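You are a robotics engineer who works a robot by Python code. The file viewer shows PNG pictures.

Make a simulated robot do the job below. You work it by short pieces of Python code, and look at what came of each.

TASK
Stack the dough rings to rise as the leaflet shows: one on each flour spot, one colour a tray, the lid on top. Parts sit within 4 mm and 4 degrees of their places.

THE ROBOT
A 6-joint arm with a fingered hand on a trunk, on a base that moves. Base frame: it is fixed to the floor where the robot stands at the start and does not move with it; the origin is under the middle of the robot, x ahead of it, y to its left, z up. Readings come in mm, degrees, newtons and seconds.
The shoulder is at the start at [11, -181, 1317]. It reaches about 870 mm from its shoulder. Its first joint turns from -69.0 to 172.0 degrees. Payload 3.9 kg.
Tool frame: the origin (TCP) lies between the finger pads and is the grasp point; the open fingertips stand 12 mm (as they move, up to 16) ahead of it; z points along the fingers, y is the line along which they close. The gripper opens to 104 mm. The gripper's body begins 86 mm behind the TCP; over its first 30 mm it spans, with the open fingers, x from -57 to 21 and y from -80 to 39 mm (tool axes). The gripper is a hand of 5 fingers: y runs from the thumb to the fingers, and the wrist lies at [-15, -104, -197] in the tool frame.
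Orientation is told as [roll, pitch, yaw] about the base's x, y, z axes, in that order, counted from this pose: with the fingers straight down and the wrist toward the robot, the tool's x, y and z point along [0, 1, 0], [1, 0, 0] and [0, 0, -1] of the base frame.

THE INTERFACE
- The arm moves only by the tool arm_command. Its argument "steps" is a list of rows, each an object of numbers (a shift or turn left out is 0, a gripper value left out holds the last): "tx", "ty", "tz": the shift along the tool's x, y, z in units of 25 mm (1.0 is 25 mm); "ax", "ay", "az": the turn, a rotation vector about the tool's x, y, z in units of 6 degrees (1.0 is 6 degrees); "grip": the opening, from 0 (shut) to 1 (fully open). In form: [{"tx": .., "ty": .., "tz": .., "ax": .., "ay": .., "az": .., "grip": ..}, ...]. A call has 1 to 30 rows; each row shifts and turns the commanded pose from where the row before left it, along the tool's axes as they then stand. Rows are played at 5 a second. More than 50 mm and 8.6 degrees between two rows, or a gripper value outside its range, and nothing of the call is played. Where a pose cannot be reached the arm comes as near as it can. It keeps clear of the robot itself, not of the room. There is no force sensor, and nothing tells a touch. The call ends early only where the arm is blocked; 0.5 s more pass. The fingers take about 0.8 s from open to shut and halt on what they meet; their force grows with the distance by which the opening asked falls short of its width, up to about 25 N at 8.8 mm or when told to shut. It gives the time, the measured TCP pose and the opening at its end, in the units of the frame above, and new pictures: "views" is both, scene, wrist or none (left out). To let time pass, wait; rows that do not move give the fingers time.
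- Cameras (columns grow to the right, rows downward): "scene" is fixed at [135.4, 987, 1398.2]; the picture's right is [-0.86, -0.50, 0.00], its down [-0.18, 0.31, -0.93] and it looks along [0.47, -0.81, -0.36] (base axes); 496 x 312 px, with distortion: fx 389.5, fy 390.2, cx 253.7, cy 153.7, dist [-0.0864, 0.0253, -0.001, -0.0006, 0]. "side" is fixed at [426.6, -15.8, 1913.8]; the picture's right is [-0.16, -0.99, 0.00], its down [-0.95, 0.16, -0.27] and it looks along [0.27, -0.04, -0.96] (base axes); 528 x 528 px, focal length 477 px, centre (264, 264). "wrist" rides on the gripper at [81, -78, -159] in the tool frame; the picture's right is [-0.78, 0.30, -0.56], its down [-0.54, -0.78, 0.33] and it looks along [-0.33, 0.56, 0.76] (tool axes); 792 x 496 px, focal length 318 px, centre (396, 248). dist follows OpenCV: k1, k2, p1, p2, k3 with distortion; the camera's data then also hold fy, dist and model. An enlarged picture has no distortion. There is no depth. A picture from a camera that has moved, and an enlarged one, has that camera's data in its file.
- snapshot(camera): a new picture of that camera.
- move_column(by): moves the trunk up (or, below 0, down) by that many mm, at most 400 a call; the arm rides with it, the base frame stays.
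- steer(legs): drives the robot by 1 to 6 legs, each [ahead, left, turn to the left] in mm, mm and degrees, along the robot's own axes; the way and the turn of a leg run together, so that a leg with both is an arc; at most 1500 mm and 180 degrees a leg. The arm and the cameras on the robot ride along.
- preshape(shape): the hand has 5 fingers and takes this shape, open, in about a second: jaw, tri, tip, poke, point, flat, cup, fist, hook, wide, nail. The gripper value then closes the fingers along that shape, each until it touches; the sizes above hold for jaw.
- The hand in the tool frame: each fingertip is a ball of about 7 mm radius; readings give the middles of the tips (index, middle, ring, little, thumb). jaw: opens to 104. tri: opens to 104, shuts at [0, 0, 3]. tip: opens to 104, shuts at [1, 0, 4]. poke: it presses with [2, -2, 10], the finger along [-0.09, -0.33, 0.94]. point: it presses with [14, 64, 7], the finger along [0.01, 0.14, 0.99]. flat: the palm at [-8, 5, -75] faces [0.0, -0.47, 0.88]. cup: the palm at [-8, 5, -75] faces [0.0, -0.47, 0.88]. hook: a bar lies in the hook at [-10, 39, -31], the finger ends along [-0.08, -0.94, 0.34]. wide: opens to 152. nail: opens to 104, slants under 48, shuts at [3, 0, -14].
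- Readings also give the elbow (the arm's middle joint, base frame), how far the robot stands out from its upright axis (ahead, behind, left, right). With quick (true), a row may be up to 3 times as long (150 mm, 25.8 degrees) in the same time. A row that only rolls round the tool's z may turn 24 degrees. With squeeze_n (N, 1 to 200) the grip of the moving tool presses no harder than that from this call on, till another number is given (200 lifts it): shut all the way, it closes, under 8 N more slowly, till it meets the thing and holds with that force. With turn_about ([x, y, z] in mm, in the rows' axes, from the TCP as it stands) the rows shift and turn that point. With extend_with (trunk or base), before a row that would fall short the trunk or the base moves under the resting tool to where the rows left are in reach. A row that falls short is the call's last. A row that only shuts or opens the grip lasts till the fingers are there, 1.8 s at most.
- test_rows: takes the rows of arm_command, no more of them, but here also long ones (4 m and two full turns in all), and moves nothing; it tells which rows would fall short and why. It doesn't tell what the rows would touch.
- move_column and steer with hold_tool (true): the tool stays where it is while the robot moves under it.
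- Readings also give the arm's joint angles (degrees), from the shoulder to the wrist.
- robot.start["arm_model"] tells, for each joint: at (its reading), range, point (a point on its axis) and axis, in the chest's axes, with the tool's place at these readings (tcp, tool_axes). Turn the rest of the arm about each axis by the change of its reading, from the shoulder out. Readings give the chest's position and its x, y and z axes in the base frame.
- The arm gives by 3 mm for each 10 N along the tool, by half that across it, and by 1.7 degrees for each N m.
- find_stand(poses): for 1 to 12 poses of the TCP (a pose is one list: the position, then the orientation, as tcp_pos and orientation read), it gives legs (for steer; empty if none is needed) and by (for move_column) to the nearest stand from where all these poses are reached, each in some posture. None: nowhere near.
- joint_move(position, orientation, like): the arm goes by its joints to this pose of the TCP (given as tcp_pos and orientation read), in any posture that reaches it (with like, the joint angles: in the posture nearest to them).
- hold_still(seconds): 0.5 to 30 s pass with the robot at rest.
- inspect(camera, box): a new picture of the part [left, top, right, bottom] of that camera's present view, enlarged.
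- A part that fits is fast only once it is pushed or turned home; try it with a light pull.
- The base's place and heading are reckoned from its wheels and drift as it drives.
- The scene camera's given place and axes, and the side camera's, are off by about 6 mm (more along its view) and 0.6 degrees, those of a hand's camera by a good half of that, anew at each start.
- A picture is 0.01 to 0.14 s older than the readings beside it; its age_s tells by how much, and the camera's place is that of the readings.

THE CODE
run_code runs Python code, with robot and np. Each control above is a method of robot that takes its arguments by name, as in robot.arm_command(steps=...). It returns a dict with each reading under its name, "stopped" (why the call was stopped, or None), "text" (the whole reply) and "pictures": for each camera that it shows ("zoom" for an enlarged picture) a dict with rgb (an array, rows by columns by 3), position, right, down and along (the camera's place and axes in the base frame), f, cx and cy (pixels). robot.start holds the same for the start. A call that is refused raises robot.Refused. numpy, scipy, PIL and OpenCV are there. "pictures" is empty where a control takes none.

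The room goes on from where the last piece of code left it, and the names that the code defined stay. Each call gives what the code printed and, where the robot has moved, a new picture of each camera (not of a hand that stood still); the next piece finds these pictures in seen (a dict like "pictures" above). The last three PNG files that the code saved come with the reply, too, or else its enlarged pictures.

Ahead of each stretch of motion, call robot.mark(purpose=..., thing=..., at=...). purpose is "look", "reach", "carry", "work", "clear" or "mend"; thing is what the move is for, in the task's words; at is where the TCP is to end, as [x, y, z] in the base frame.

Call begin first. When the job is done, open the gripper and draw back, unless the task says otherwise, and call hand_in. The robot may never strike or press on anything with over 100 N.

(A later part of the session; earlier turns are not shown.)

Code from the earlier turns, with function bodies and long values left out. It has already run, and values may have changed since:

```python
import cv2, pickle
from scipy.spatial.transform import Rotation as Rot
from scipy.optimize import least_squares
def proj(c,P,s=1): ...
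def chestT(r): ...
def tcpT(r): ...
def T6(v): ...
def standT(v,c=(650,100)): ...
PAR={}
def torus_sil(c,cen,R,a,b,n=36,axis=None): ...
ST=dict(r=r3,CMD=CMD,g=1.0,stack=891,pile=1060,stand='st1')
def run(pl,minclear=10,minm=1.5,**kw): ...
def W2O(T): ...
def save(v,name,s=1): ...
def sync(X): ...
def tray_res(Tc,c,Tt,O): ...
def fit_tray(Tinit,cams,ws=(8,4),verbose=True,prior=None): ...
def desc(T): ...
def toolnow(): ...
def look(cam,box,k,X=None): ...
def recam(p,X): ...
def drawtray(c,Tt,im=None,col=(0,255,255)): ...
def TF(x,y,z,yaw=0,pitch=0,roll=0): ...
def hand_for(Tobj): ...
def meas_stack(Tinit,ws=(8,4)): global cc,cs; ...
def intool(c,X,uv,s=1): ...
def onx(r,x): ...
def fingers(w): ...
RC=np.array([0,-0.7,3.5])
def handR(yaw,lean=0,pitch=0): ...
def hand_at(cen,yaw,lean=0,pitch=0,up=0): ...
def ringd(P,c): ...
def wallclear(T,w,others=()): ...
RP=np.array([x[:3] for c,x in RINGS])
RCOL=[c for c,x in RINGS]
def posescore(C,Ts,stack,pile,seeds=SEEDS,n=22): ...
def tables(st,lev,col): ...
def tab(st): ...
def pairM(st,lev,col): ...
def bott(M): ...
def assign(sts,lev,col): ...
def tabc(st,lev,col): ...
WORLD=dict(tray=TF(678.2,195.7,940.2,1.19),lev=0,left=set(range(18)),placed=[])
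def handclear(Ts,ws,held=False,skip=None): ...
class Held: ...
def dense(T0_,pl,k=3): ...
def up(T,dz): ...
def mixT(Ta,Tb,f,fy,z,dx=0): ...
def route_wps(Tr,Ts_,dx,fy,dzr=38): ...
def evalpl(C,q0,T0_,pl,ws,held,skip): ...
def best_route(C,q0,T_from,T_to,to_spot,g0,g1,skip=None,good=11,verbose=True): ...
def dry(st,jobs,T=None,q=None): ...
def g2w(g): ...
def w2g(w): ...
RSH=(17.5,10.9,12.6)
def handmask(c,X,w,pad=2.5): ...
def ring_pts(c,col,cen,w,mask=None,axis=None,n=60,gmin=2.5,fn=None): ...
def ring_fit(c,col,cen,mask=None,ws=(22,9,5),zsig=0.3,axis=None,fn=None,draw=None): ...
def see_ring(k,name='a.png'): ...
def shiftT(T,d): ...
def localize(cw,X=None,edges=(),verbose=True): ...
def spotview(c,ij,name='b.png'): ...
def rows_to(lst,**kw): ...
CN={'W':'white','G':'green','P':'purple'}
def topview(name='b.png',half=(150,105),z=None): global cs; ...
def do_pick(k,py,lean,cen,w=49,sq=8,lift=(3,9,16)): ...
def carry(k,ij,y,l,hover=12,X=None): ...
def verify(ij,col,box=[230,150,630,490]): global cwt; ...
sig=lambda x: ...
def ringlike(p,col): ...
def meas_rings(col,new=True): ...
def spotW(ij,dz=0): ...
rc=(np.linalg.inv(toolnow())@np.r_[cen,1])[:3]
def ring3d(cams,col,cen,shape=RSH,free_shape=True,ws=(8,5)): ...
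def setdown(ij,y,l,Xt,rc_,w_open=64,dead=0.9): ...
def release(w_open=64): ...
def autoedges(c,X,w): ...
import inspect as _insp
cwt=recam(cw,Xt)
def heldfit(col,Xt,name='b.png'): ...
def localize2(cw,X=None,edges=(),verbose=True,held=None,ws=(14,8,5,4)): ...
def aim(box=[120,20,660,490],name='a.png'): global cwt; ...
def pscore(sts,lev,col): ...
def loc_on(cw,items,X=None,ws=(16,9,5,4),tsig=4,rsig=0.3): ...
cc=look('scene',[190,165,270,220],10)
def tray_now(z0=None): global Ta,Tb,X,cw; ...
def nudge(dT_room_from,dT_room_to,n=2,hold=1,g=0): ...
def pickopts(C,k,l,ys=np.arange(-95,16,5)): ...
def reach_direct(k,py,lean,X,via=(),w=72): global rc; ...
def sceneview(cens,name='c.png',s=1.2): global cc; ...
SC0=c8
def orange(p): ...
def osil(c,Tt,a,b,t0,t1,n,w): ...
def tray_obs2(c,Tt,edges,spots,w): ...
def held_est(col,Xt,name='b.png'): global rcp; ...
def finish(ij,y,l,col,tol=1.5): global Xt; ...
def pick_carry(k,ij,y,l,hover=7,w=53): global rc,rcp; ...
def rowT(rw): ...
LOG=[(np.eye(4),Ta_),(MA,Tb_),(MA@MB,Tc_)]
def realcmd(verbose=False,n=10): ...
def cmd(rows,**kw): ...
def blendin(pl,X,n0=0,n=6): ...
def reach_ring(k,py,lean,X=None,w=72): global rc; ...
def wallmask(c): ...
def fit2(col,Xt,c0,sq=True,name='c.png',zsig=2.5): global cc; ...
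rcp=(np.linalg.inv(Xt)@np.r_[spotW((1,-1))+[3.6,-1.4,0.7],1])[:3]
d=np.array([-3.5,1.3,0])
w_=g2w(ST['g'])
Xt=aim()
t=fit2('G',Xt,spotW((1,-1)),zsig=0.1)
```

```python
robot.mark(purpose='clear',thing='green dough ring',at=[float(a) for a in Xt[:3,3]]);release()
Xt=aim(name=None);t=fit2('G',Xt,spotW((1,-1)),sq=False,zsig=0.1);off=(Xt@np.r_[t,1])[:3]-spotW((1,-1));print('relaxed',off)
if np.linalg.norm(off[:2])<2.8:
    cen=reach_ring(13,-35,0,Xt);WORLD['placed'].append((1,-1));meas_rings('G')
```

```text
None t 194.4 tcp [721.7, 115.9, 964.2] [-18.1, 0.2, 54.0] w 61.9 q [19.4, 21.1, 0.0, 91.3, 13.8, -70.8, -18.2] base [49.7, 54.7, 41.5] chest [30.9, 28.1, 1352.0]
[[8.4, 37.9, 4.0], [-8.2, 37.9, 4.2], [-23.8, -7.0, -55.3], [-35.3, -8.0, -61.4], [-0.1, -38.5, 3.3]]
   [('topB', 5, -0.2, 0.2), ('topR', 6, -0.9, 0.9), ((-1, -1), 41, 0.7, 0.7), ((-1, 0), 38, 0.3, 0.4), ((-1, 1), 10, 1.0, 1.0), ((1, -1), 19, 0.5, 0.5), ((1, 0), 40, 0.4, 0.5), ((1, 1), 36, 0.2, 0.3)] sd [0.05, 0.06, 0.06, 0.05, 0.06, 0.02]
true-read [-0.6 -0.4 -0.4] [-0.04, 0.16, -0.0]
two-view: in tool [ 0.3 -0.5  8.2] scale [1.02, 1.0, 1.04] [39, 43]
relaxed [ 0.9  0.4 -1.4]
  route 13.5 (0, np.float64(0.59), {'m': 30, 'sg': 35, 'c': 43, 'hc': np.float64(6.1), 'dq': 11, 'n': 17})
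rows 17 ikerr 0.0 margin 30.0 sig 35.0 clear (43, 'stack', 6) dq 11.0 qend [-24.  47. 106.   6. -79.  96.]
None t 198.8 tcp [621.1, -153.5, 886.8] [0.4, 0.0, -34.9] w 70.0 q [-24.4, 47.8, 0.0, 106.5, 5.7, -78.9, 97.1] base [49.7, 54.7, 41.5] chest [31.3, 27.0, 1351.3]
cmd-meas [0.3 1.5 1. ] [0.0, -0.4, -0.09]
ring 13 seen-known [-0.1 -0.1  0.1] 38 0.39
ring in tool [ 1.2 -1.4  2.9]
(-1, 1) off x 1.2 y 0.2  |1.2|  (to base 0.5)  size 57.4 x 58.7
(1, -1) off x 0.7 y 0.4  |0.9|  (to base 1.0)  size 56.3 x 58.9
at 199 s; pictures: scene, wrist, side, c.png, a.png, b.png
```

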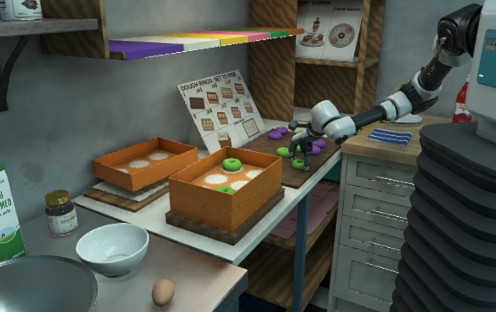

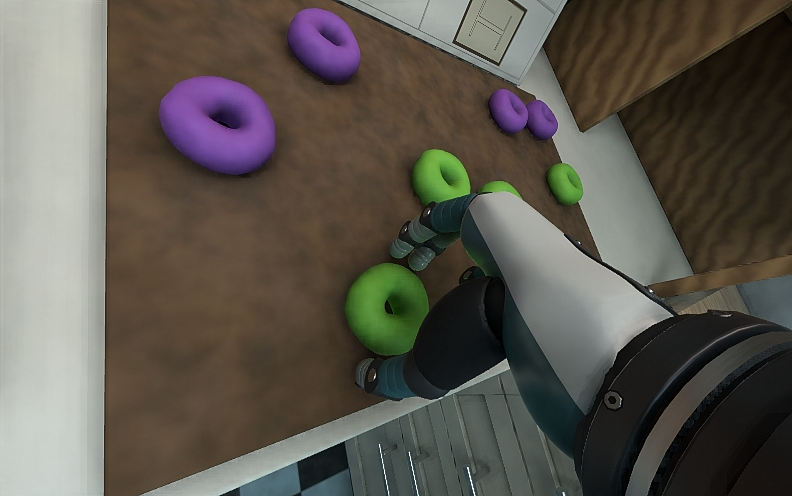

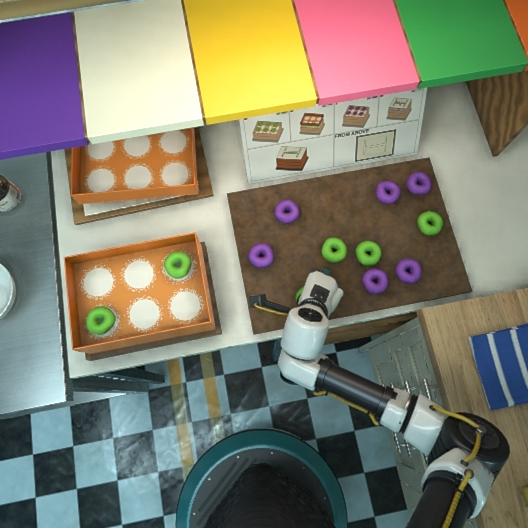

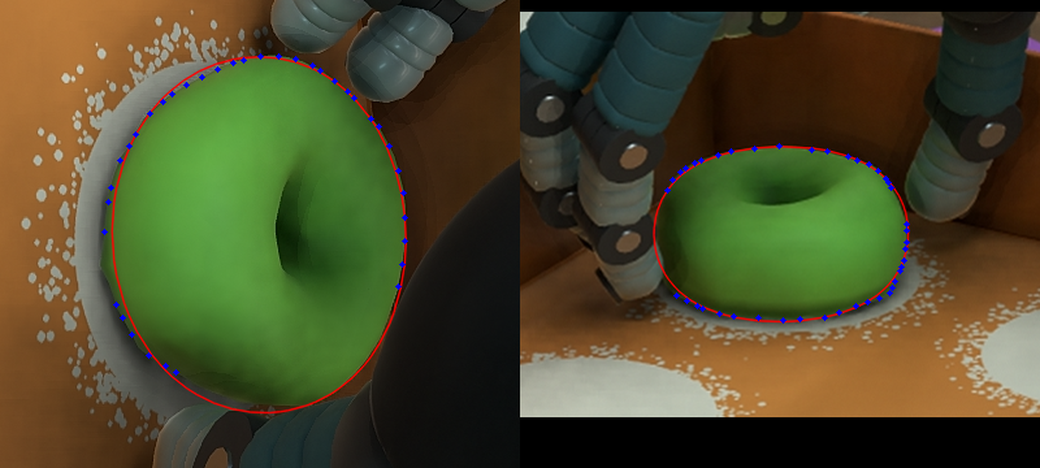

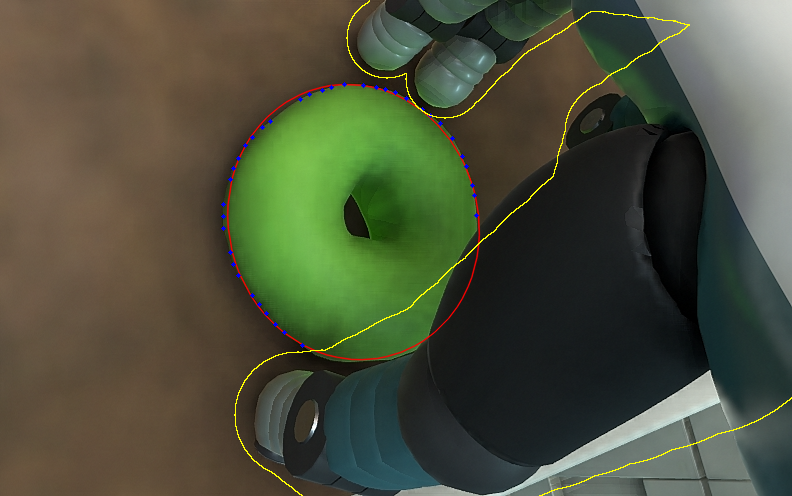

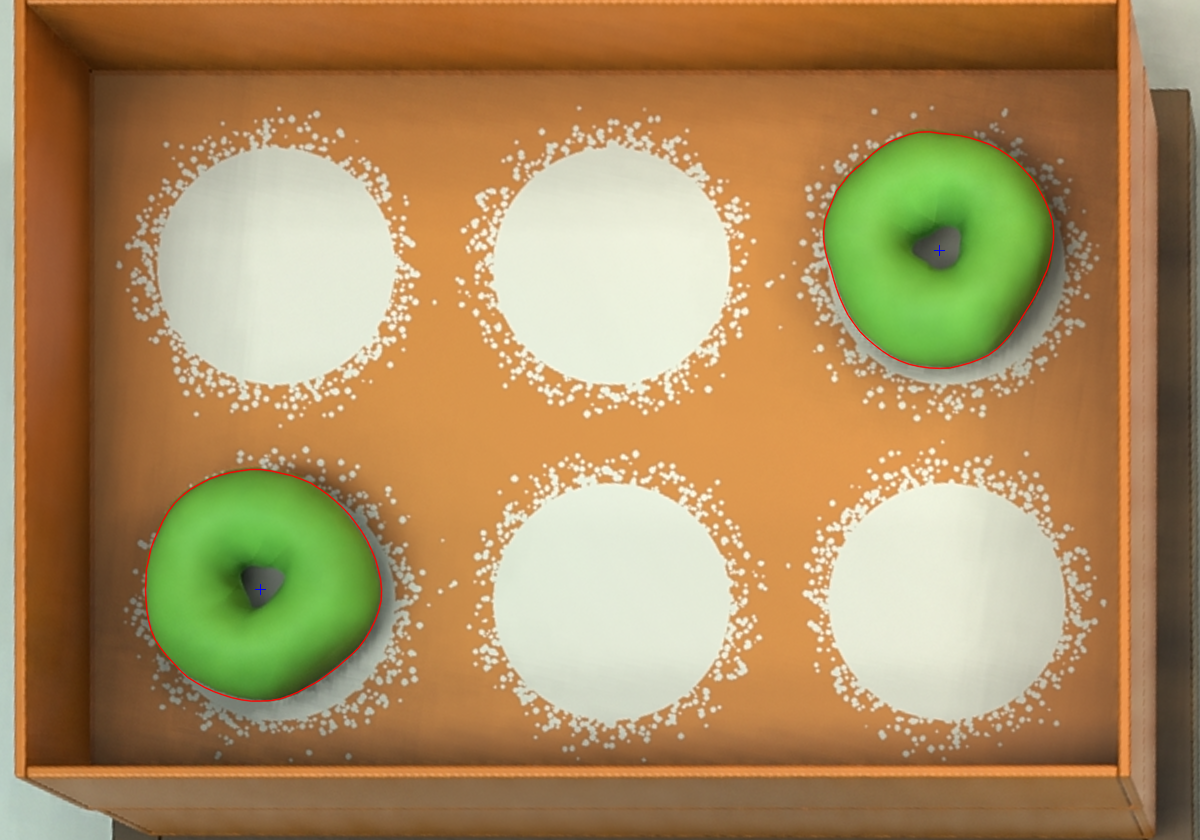

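```python
def pick_carry(k,ij,y,l,hover=8,w=53):
    global rcp,rc
    X0=toolnow();d=np.array([rc[0]-RC[0],rc[1]-RC[1],0]);d=np.where(np.abs(d)>1.5,0.7*d,0);X=shiftT(X0,X0[:3,:3]@d);rc=rc-d
    rcp=np.array([0.7*rc[0],-1.5,rc[2]+0.7]);Tt=hand_at(spotW(ij),y,l);Tt[:3,3]-=Tt[:3,:3]@(rcp-RC)
    robot.mark(purpose='carry',thing=CN[RCOL[k]]+' dough ring onto its flour spot',at=[float(a) for a in Tt[:3,3]])
    WORLD['left'].discard(k);S=standT(PAR[ST['stand']]);g=w2g(w)
    pl,Q,s=best_route(S@chestT(ST['r']),np.array(ST['r']['joint angles']),X,up(Tt,hover),True,g,g,k);assert s>1.5,s
    pl=[(X,w2g(62)),(X,g),(X,g),(X,g)]+pl
    run(blendin(pl,X0,5),squeeze_n=8);print(ST['r']['fingertips'])
    assert 36<ST['r']['gripper_width']<50,'grip width odd'
    Xt=aim();held_est(RCOL[k],Xt,None);r1=rcp.copy()
    t=fit2(RCOL[k],Xt,(Xt@np.r_[rcp,1])[:3]);t=t+Xt[:3,:3].T@[0,0,1.2];rcp=0.35*r1+0.65*t
    print('rcp',rcp,'ring-spot',(Xt@np.r_[rcp,1])[:3]-spotW(ij));return Xt
def finish(ij,y,l,col,tol=1.6):
    global Xt,off
    setdown(ij,y,l,Xt,rcp)
    Xt=aim(name=None);off=(Xt@np.r_[rcp,1])[:3]-spotW(ij);print('ring-spot',off)
    if np.linalg.norm(off[:2])<tol and abs(off[2])<2:
        robot.mark(purpose='clear',thing=CN[col]+' dough ring',at=[float(a) for a in Xt[:3,3]]);release()
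        Xt=aim(name=None);t=fit2(col,Xt,spotW(ij,-1.2),sq=False,zsig=0.1);off=(Xt@np.r_[t,1])[:3]-spotW(ij);print('relaxed',off);return np.linalg.norm(off[:2])<2.6
    print('NOT released');return False
Xt=pick_carry(13,(-1,-1),42,0)
```

```text
route 15.4 (0, np.float64(0.36), {'m': 21, 'sg': 33, 'c': 32, 'hc': np.float64(9.7), 'dq': 13, 'n': 16})
rows 20 ikerr 0.0 margin 20.0 sig 34.0 clear (32, 'stack', 6) dq 13.0 qend [  8.  26. 107.  24. -77.   7.]
None t 204.8 tcp [637.7, 110.2, 970.4] [-0.1, -0.3, 42.3] w 42.8 q [8.0, 25.8, 0.0, 108.6, 23.0, -77.7, 7.3] base [49.7, 54.7, 41.5] chest [31.4, 29.2, 1352.2]
cmd-meas [ 0.9  0.8 -1.5] [0.3, 0.1, 0.11]
[[8.7, 29.4, 4.2], [-9.0, 27.9, 3.9], [-25.4, -7.0, -56.4], [-36.6, -8.4, -63.3], [0.0, -29.1, 3.2]]
   [('topB', 5, -0.3, 0.3), ('vFR', 6, 0.0, 0.0), ((-1, -1), 5, 0.3, 0.3), ((-1, 0), 29, 0.4, 0.5), ((-1, 1), 15, 0.3, 0.8), ((1, 0), 33, 0.4, 0.4), ((1, 1), 34, 0.1, 0.2)] sd [0.09, 0.08, 0.13, 0.08, 0.08, 0.04]
true-read [ 0.4  1.4 -0.8] [-0.07, 0.06, 0.03]
held fit in tool [ 2.1 -2.6  3.6] rcp [ 0.9 -1.5  3.6] 21 0.46
mid -0.2 rcp -> [ 1.3 -1.7  2.9]
two-view: in tool [ 0.5 -1.5  4.9] scale [1.05, 0.98, 1.06] [25, 24]
rcp [ 0.8 -1.6  3.4] ring-spot [-0.5  0.4  8.9]
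at 205 s; pictures: scene, wrist, side, a.png, c.png
```

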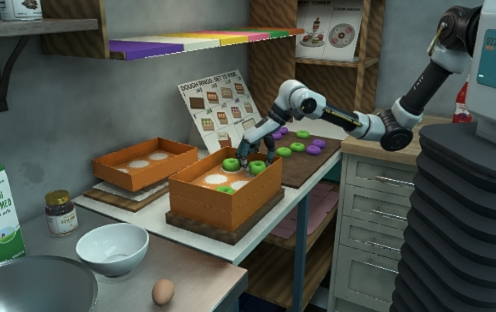

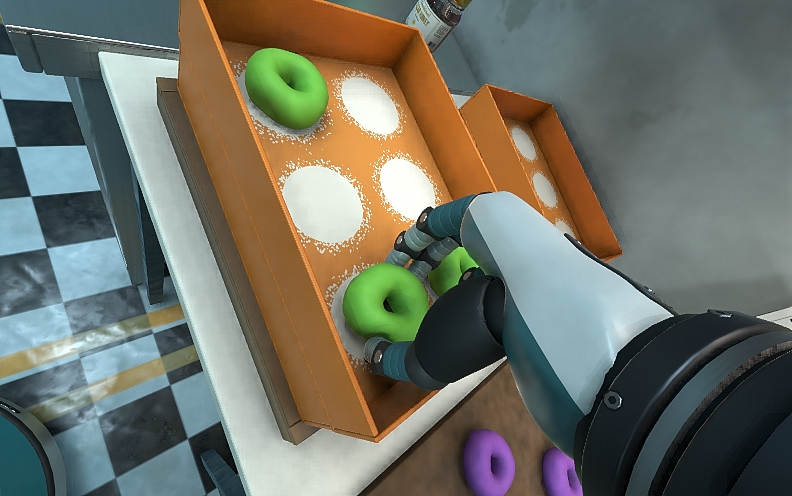

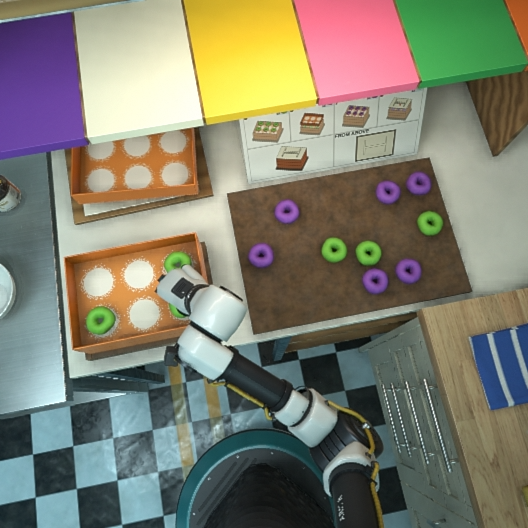

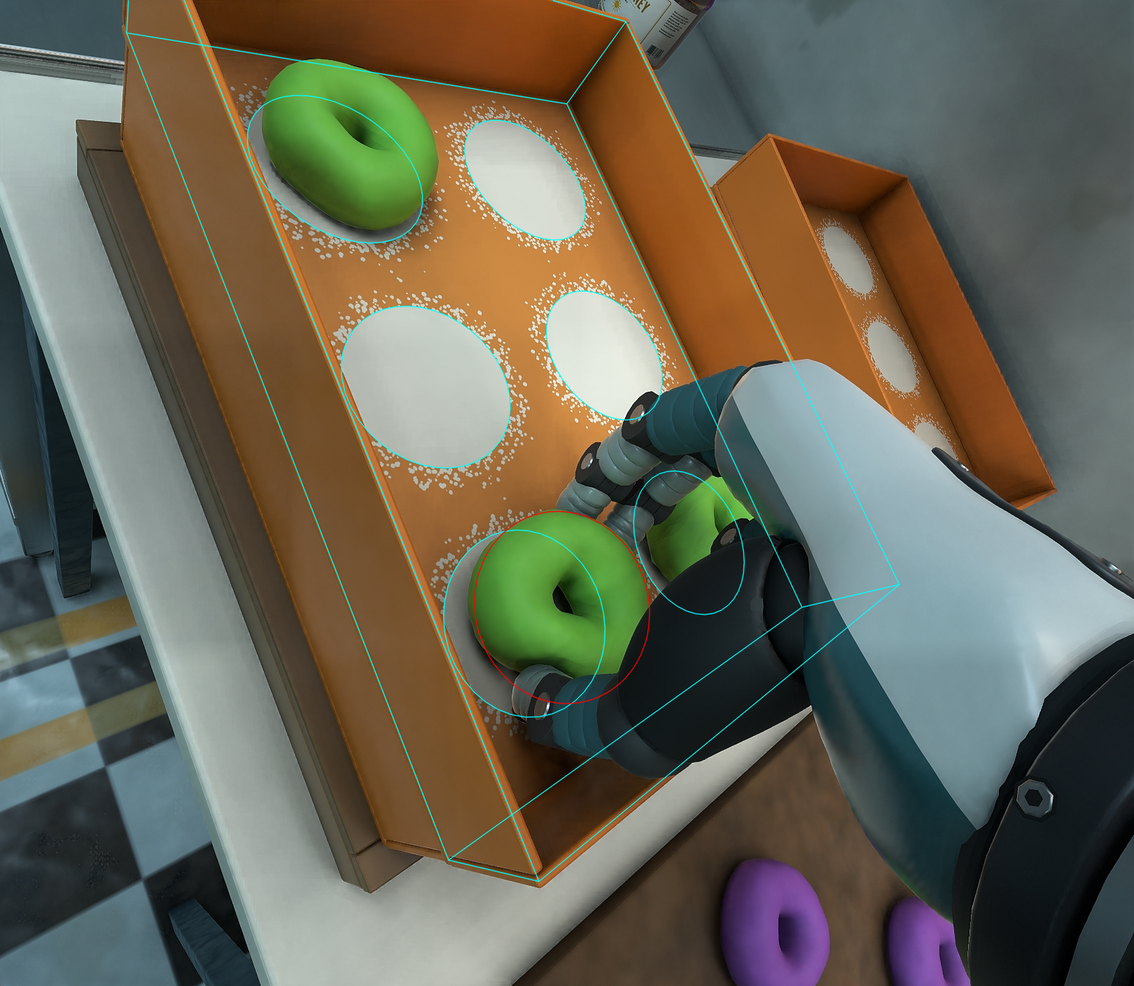

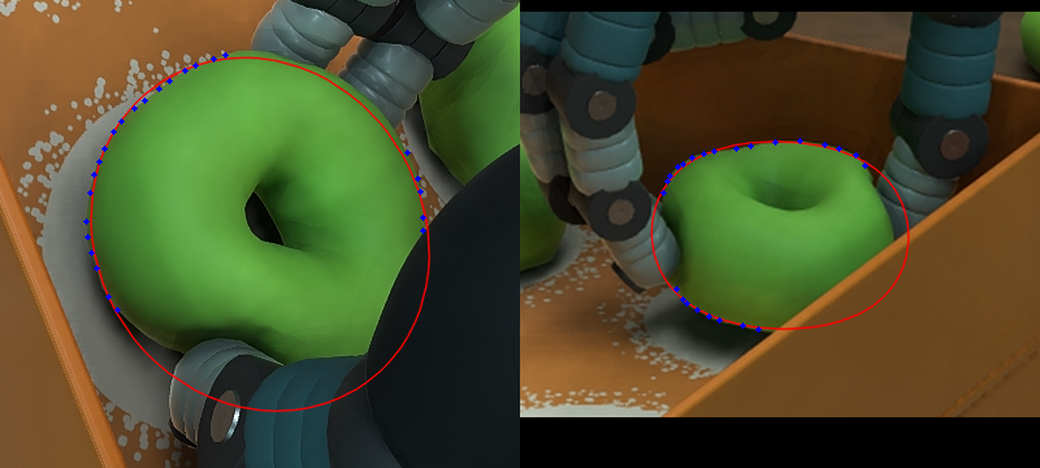

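```python
rcp[1]=-0.7
if finish((-1,-1),42,0,'G'):
    cen=reach_ring(8,-40,0,Xt);WORLD['placed'].append((-1,-1));meas_rings('G')
```

```text
None t 205.5 tcp [637.4, 109.7, 961.4] [-0.2, -0.3, 42.3] w 42.8 q [7.3, 25.5, 0.0, 107.6, 22.7, -76.1, 6.8] base [49.7, 54.7, 41.5] chest [31.3, 29.2, 1352.2]
[[8.7, 29.4, 4.2], [-9.0, 27.9, 3.9], [-25.4, -7.0, -56.4], [-36.6, -8.4, -63.3], [0.0, -29.1, 3.2]]
   [('topB', 4, -0.3, 0.3), ('vFR', 6, 0.0, 0.0), ((-1, -1), 3, 0.1, 0.1), ((-1, 0), 30, 0.4, 0.6), ((-1, 1), 12, 0.3, 0.8), ((1, -1), 7, 0.3, 0.3), ((1, 0), 31, 0.3, 0.4), ((1, 1), 34, 0.1, 0.2)] sd [0.09, 0.08, 0.1, 0.06, 0.08, 0.04]
true-read [ 0.2  0.3 -1.8] [-0.01, 0.11, 0.06]
ring-spot [-0.4 -0.6 -1.1]
None t 206.9 tcp [637.4, 109.8, 961.4] [-0.1, -0.3, 42.3] w 61.7 q [7.3, 25.5, 0.0, 107.6, 22.7, -76.1, 6.8] base [49.7, 54.7, 41.5] chest [31.3, 29.2, 1352.2]
[[9.1, 37.6, 4.4], [-9.6, 37.3, 3.1], [-25.0, -7.1, -55.2], [-35.7, -9.3, -61.9], [-0.5, -38.9, 2.7]]
   [('topB', 4, -0.3, 0.3), ('vFR', 6, 0.0, 0.0), ((-1, -1), 3, 0.1, 0.1), ((-1, 0), 30, 0.4, 0.6), ((-1, 1), 13, 0.3, 0.9), ((1, -1), 9, 0.2, 0.2), ((1, 0), 31, 0.3, 0.4), ((1, 1), 36, 0.1, 0.3)] sd [0.09, 0.07, 0.1, 0.06, 0.08, 0.04]
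true-read [ 0.2  0.2 -1.8] [-0.06, 0.06, 0.03]
two-view: in tool [1.6 0.4 3.6] scale [1.0, 0.99, 1.04] [32, 36]
relaxed [-0.2  0.9 -1.2]
  route 15.1 (0, np.float64(0.42), {'m': 24, 'sg': 40, 'c': 38, 'hc': np.float64(6.9), 'dq': 10, 'n': 18})
rows 18 ikerr 0.0 margin 24.0 sig 40.0 clear (39, 'stack', 6) dq 10.0 qend [-11.  53.  81.  16. -67.  88.]
None t 211.0 tcp [719.8, -229.6, 886.8] [-0.2, -0.2, -39.5] w 69.5 q [-12.2, 53.1, 0.0, 82.9, 15.3, -68.3, 88.5] base [49.7, 54.7, 41.5] chest [31.7, 27.5, 1351.7]
cmd-meas [ 1.1 -0.   1. ] [0.2, 0.2, 0.31]
ring 8 seen-known [-1.   0.6  0.3] 38 0.33
ring in tool [ 0.5 -1.   2.7]
(-1, 1) off x 1.2 y 0.2  |1.2|  (to base 0.5)  size 57.4 x 58.7
(1, -1) off x 0.7 y 0.4  |0.8|  (to base 1.0)  size 56.3 x 58.9
(-1, -1) off x 0.1 y 0.3  |0.3|  (to base 1.5)  size 56.4 x 58.0
at 211 s; pictures: scene, wrist, side, c.png, a.png, b.png
```

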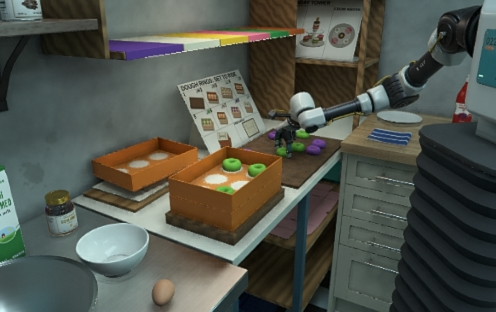

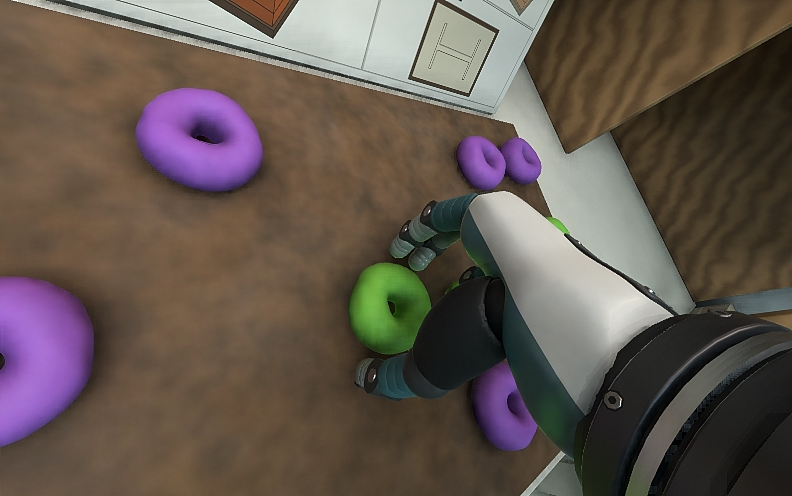

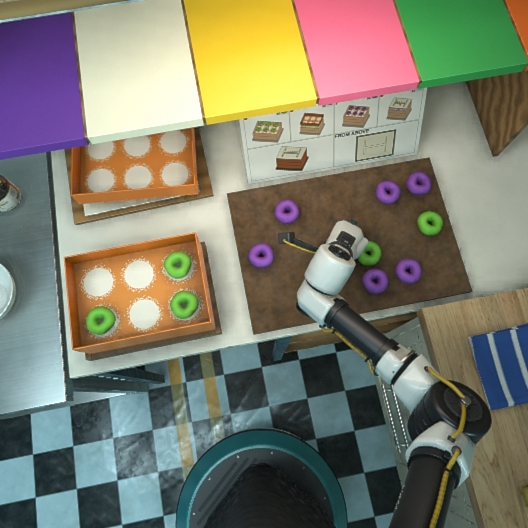

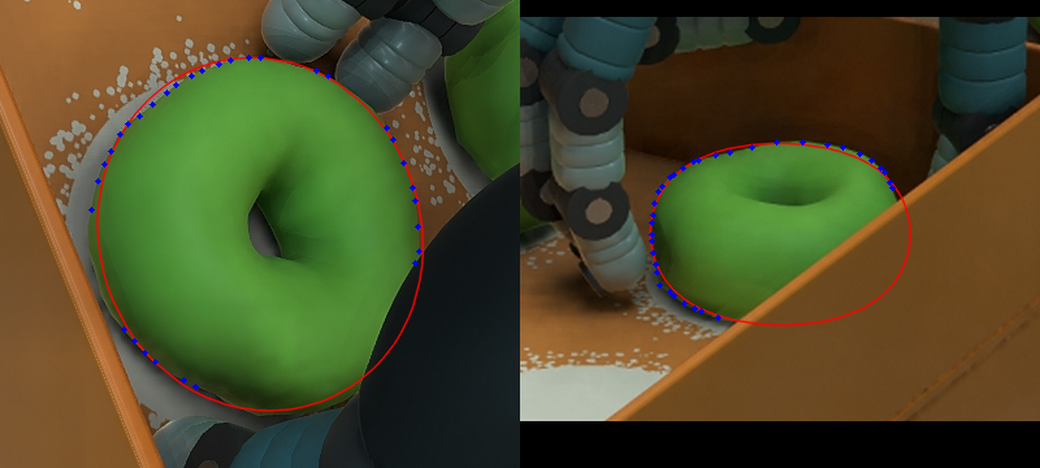

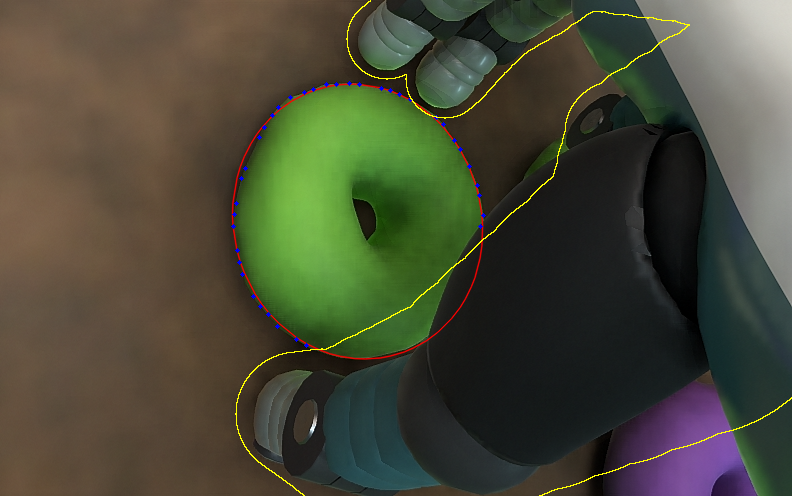

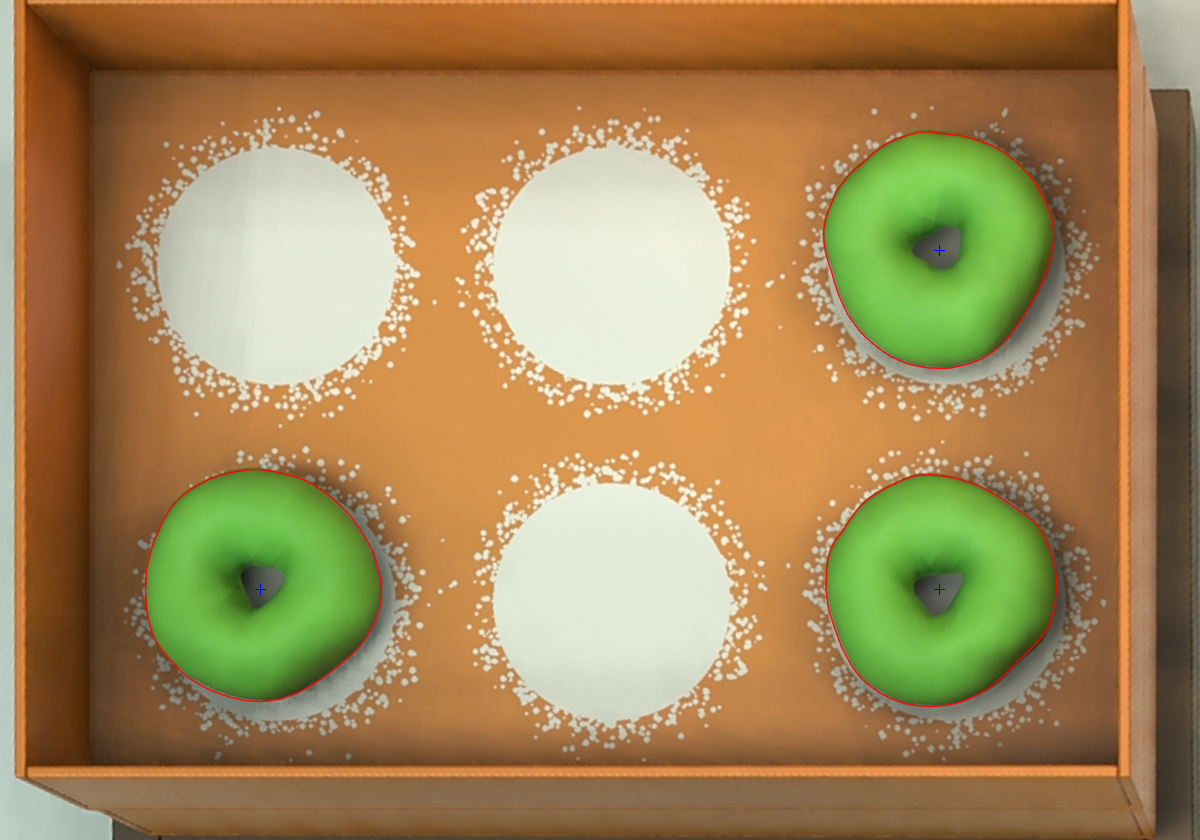

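```python
Xt=pick_carry(8,(-1,0),44,0)
```

```text
route 17.9 (0, np.float64(0.55), {'m': 18, 'sg': 37, 'c': 32, 'hc': np.float64(10.1), 'dq': 12, 'n': 16})
rows 20 ikerr 0.0 margin 18.0 sig 37.0 clear (32, 'stack', 6) dq 12.0 qend [ 19.  10.  98.  11. -80.  -1.]
None t 215.8 tcp [635.1, 197.0, 966.1] [-0.2, 0.1, 44.0] w 42.8 q [19.1, 9.5, 0.0, 98.3, 10.5, -80.4, -1.1] base [49.7, 54.7, 41.5] chest [31.5, 29.9, 1352.0]
cmd-meas [ 0.4 -0.8  2.6] [-0.1, 0.2, -0.19]
[[9.0, 26.8, 4.6], [-9.5, 27.8, 3.8], [-25.0, -7.1, -55.2], [-35.5, -7.9, -62.3], [0.1, -31.1, 2.6]]
   [('topB', 3, 0.2, 0.2), ('topL', 16, -0.2, 0.2), ('vFL', 6, -0.1, 0.2), ((-1, -1), 6, -0.5, 0.5), ((-1, 0), 4, 0.2, 0.3), ((-1, 1), 12, 0.3, 0.6), ((1, -1), 12, 0.2, 1.0), ((1, 0), 8, 0.3, 0.4), ((1, 1), 28, 0.2, 0.3)] sd [0.13, 0.12, 0.14, 0.09, 0.06, 0.06]
true-read [ 0.8 -0.2 -0.1] [-0.0, 0.12, 0.21]
held fit in tool [ 0.9 -2.2  3.3] rcp [ 0.3 -1.5  3.4] 24 0.34
mid -1.9 rcp -> [ 0.3 -2.4  2.7]
two-view: in tool [ 0.3 -2.2  3.8] scale [1.03, 0.96, 1.06] [26, 25]
rcp [ 0.3 -2.2  2.7] ring-spot [-0.1 -0.   6. ]
at 216 s; pictures: scene, wrist, side, a.png, c.png
```

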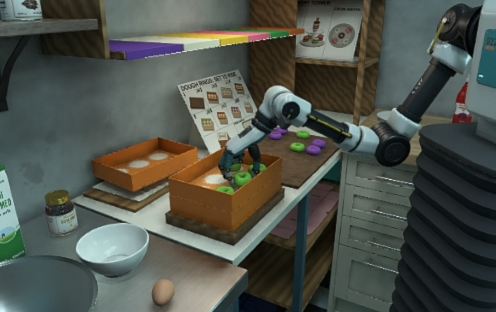

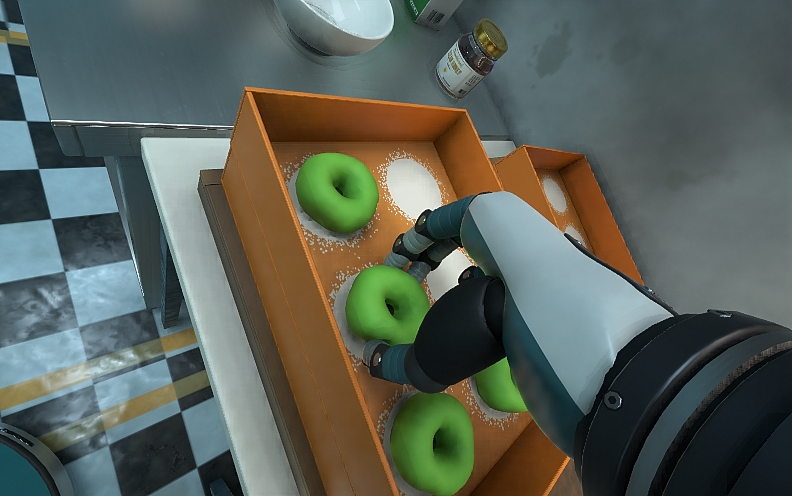

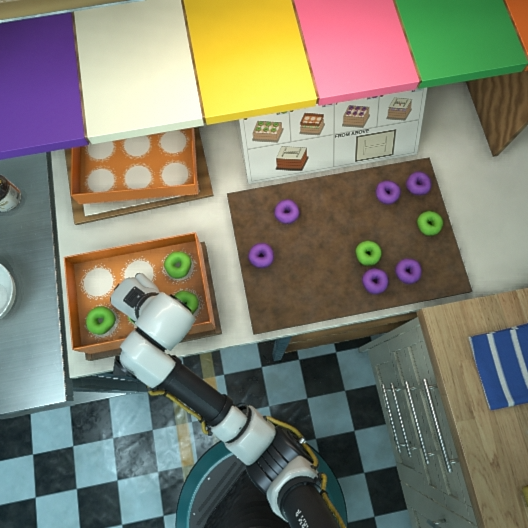

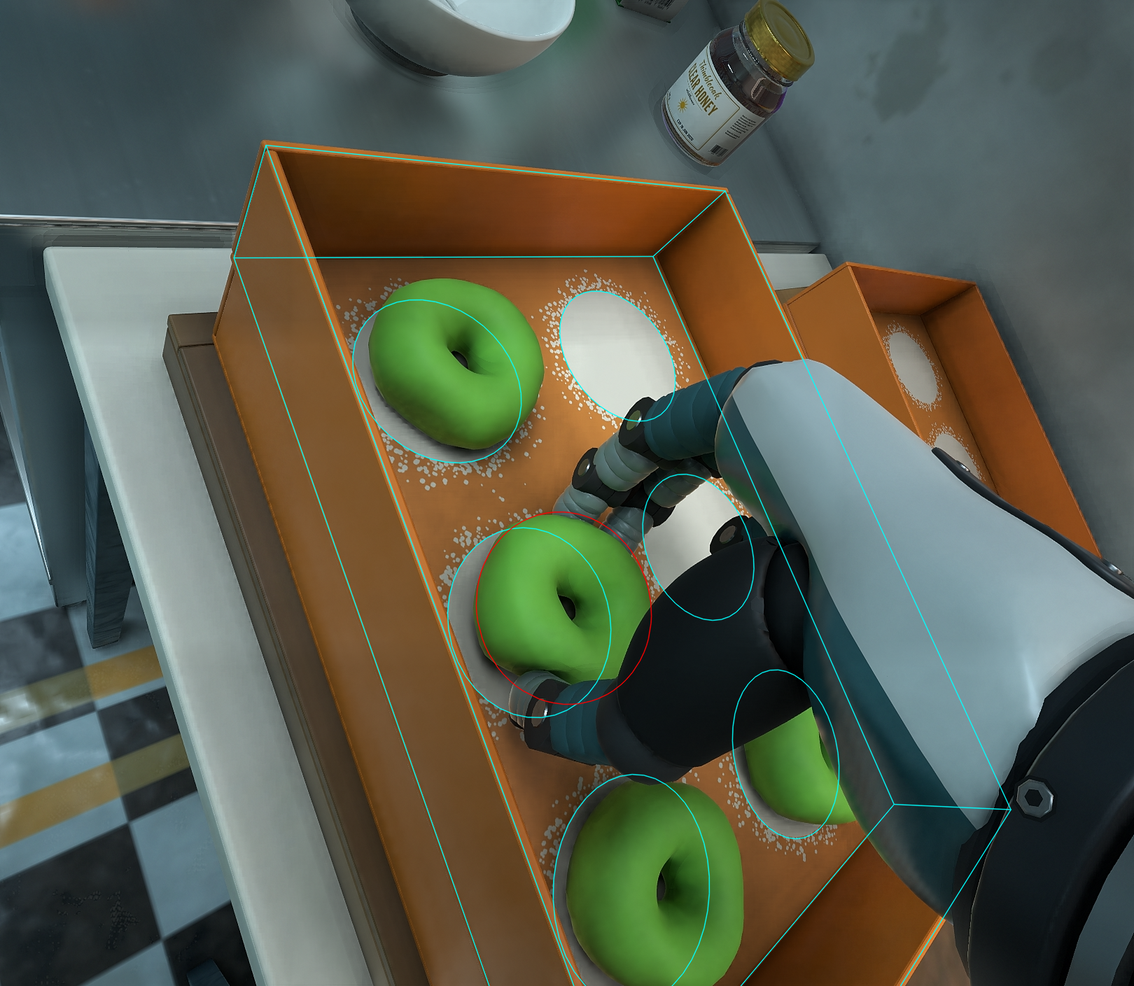

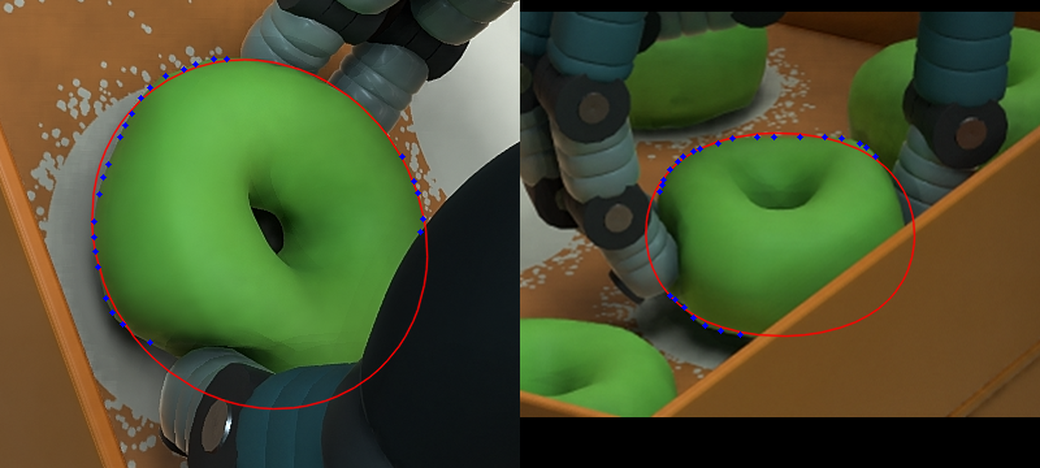

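```python
rcp[1]+=0.8
if finish((-1,0),44,0,'G'):
    cen=reach_ring(9,-73,0,Xt);WORLD['placed'].append((-1,0));meas_rings('G')
```

```text
None t 216.4 tcp [635.1, 196.2, 961.7] [-0.2, 0.1, 44.0] w 42.8 q [18.9, 9.4, 0.0, 97.7, 10.4, -79.6, -1.2] base [49.7, 54.7, 41.5] chest [31.5, 29.9, 1352.0]
[[9.0, 26.8, 4.6], [-9.5, 27.8, 3.8], [-25.0, -7.1, -55.2], [-35.5, -7.9, -62.3], [0.1, -31.1, 2.6]]
   [('topB', 3, 0.1, 0.1), ('topL', 16, -0.1, 0.1), ('vFL', 6, 0.1, 0.3), ((-1, -1), 6, -0.5, 0.5), ((-1, 0), 3, 0.4, 0.5), ((-1, 1), 11, -1.7, 1.7), ((1, -1), 12, 0.2, 1.0), ((1, 0), 4, 0.3, 0.3), ((1, 1), 24, 0.1, 0.2)] sd [0.13, 0.12, 0.14, 0.09, 0.06, 0.06]
true-read [ 1.   0.6 -1. ] [-0.03, 0.07, 0.17]
ring-spot [0.6 0.6 0.8]
None t 218.4 tcp [635.1, 196.3, 962.2] [-0.2, 0.1, 44.0] w 62.1 q [18.9, 9.4, 0.0, 97.7, 10.4, -79.6, -1.2] base [49.7, 54.7, 41.5] chest [31.4, 29.9, 1352.0]
[[8.4, 38.0, 4.2], [-8.6, 37.3, 3.9], [-25.3, -7.3, -54.6], [-35.5, -7.9, -62.3], [0.8, -39.4, 3.1]]
   [('topB', 3, 0.1, 0.1), ('topL', 16, -0.1, 0.2), ('vFL', 6, 0.1, 0.2), ((-1, -1), 5, -0.3, 0.3), ((-1, 1), 12, -0.8, 1.0), ((1, -1), 13, 0.1, 0.8), ((1, 0), 7, 0.2, 0.2), ((1, 1), 27, 0.1, 0.2)] sd [0.15, 0.12, 0.14, 0.09, 0.07, 0.07]
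true-read [ 1.   0.5 -1.1] [0.06, 0.12, 0.21]
two-view: in tool [ 0.4 -1.1  5.1] scale [1.01, 1.0, 1.04] [38, 37]
relaxed [ 0.7  0.9 -1.2]
  route 11.0 (0, np.float64(0.62), {'m': 19, 'sg': 26, 'c': 41, 'hc': np.float64(9.3), 'dq': 11, 'n': 20})
rows 20 ikerr 0.0 margin 19.0 sig 26.0 clear (42, 'stack', 6) dq 11.0 qend [ -8.  54.  73.  21. -82. 108.]
None t 222.8 tcp [700.1, -303.9, 886.8] [0.1, -0.1, -72.6] w 70.2 q [-9.3, 54.9, 0.0, 74.9, 21.0, -82.4, 109.6] base [49.7, 54.7, 41.5] chest [31.8, 27.7, 1351.0]
cmd-meas [ 0.2 -0.6  1. ] [0.1, -0.1, 0.21]
ring 9 seen-known [-0.5  0.5 -0. ] 39 0.38
ring in tool [-0.3 -0.7  3. ]
(-1, 1) off x 1.2 y 0.2  |1.2|  (to base 0.5)  size 57.4 x 58.7
(1, -1) off x 0.7 y 0.4  |0.8|  (to base 1.0)  size 56.3 x 58.9
(-1, -1) off x 0.1 y 0.3  |0.3|  (to base 1.5)  size 56.4 x 58.0
(-1, 0) off x 1.0 y 0.3  |1.1|  (to base 0.3)  size 57.3 x 57.9
at 223 s; pictures: scene, wrist, side, c.png, a.png, b.png
```

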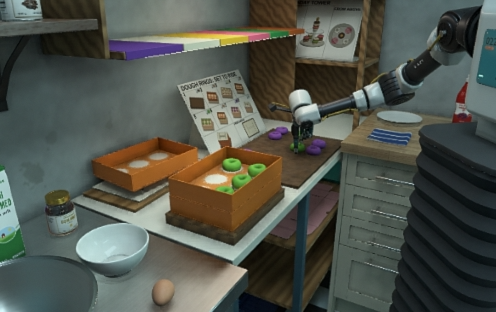

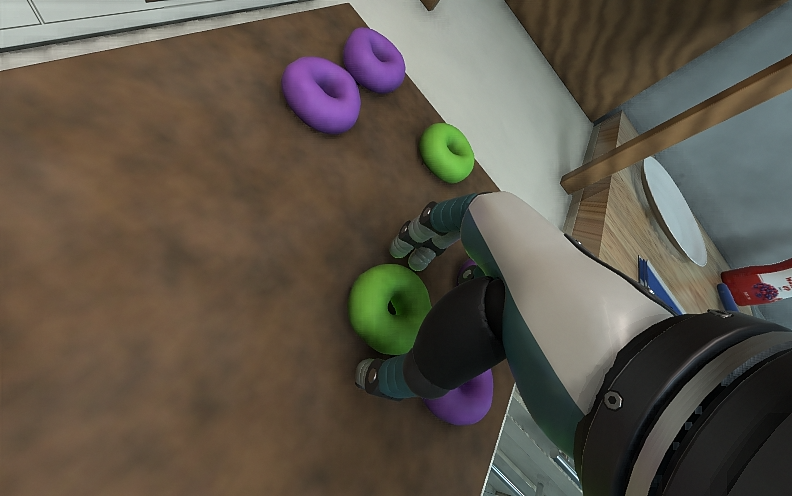

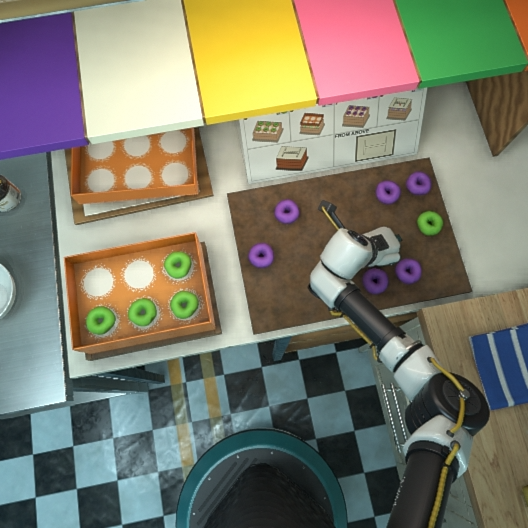

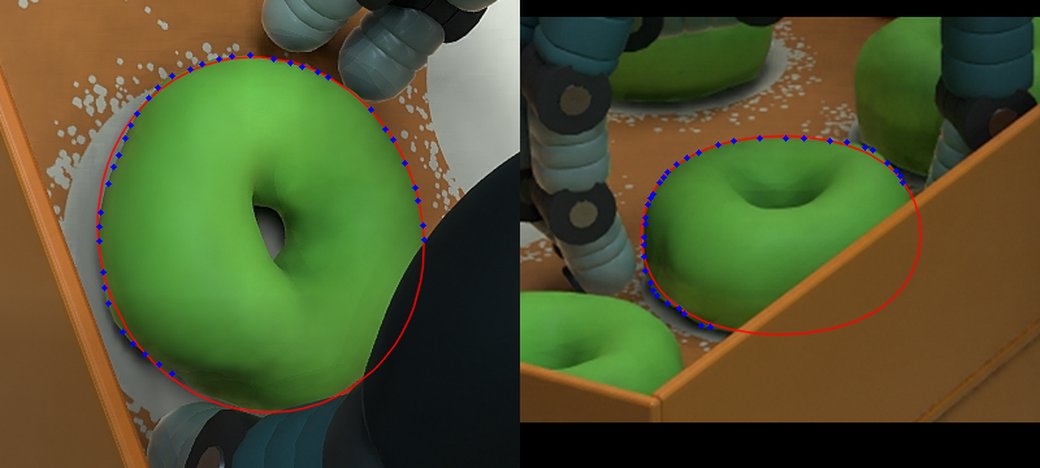

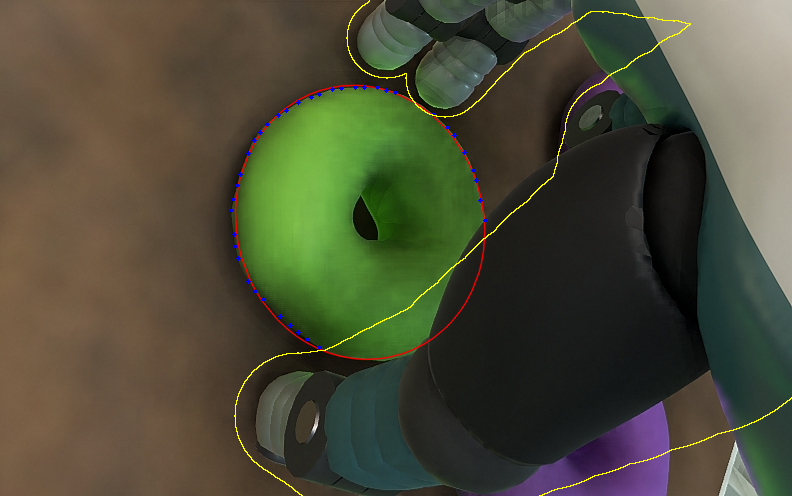

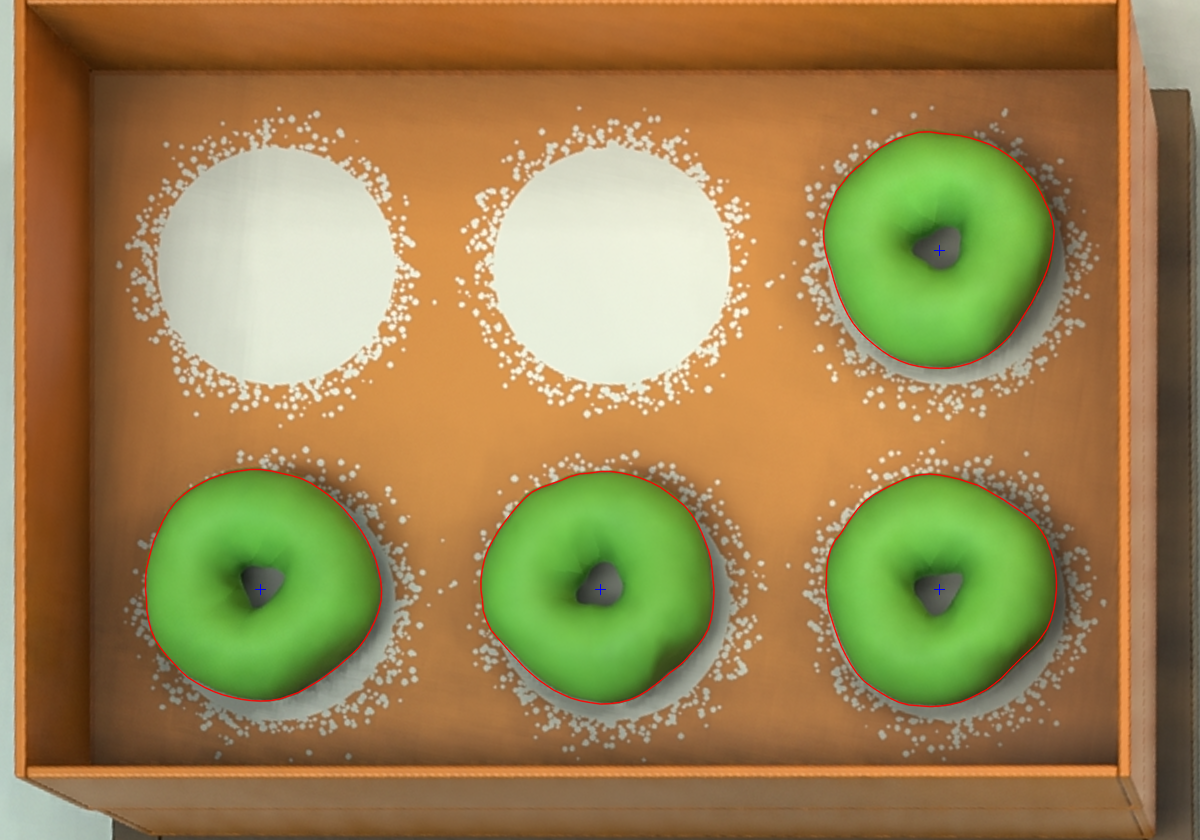

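```python
Xt=pick_carry(9,(1,0),-50,0)
```

```text
route 12.4 (60, np.float64(0.62), {'m': 12, 'sg': 42, 'c': 32, 'hc': np.float64(7.6), 'dq': 8, 'n': 18})
rows 22 ikerr 0.0 margin 12.0 sig 41.0 clear (32, 'stack', 6) dq 8.0 qend [ 50.  -0.  40. -37. -90.  91.]
None t 229.1 tcp [719.7, 197.7, 967.5] [0.1, -0.1, -50.1] w 40.5 q [49.3, -0.3, 0.0, 41.0, -37.3, -91.0, 91.5] base [49.7, 54.7, 41.5] chest [30.9, 31.1, 1351.7]
cmd-meas [ 0.4 -0.5  1.5] [0.1, -0.1, -0.29]
[[8.2, 28.3, 4.8], [-9.5, 27.1, 3.4], [-25.4, -7.6, -55.9], [-35.5, -7.9, -62.3], [0.2, -28.9, 3.9]]
   [('topB', 9, -0.2, 0.2), ((-1, -1), 6, -0.3, 0.5), ((-1, 0), 10, 0.2, 0.2), ((-1, 1), 10, 1.0, 1.0), ((1, 0), 14, 0.3, 0.3), ((1, 1), 37, 0.3, 0.3)] sd [0.09, 0.13, 0.14, 0.14, 0.13, 0.04]
true-read [1.  0.3 0.3] [0.29, -0.28, 0.19]
held fit in tool [ 1.2 -4.3  3.7] rcp [-0.2 -1.5  3.7] 22 0.36
mid -0.6 rcp -> [ 0.2 -2.8  3. ]
two-view: in tool [ 0.1 -2.7  5.9] scale [1.03, 0.89, 1.06] [27, 45]
rcp [ 0.2 -2.7  4.1] ring-spot [0.2 2.1 6.4]
at 229 s; pictures: scene, wrist, side, a.png, c.png
```

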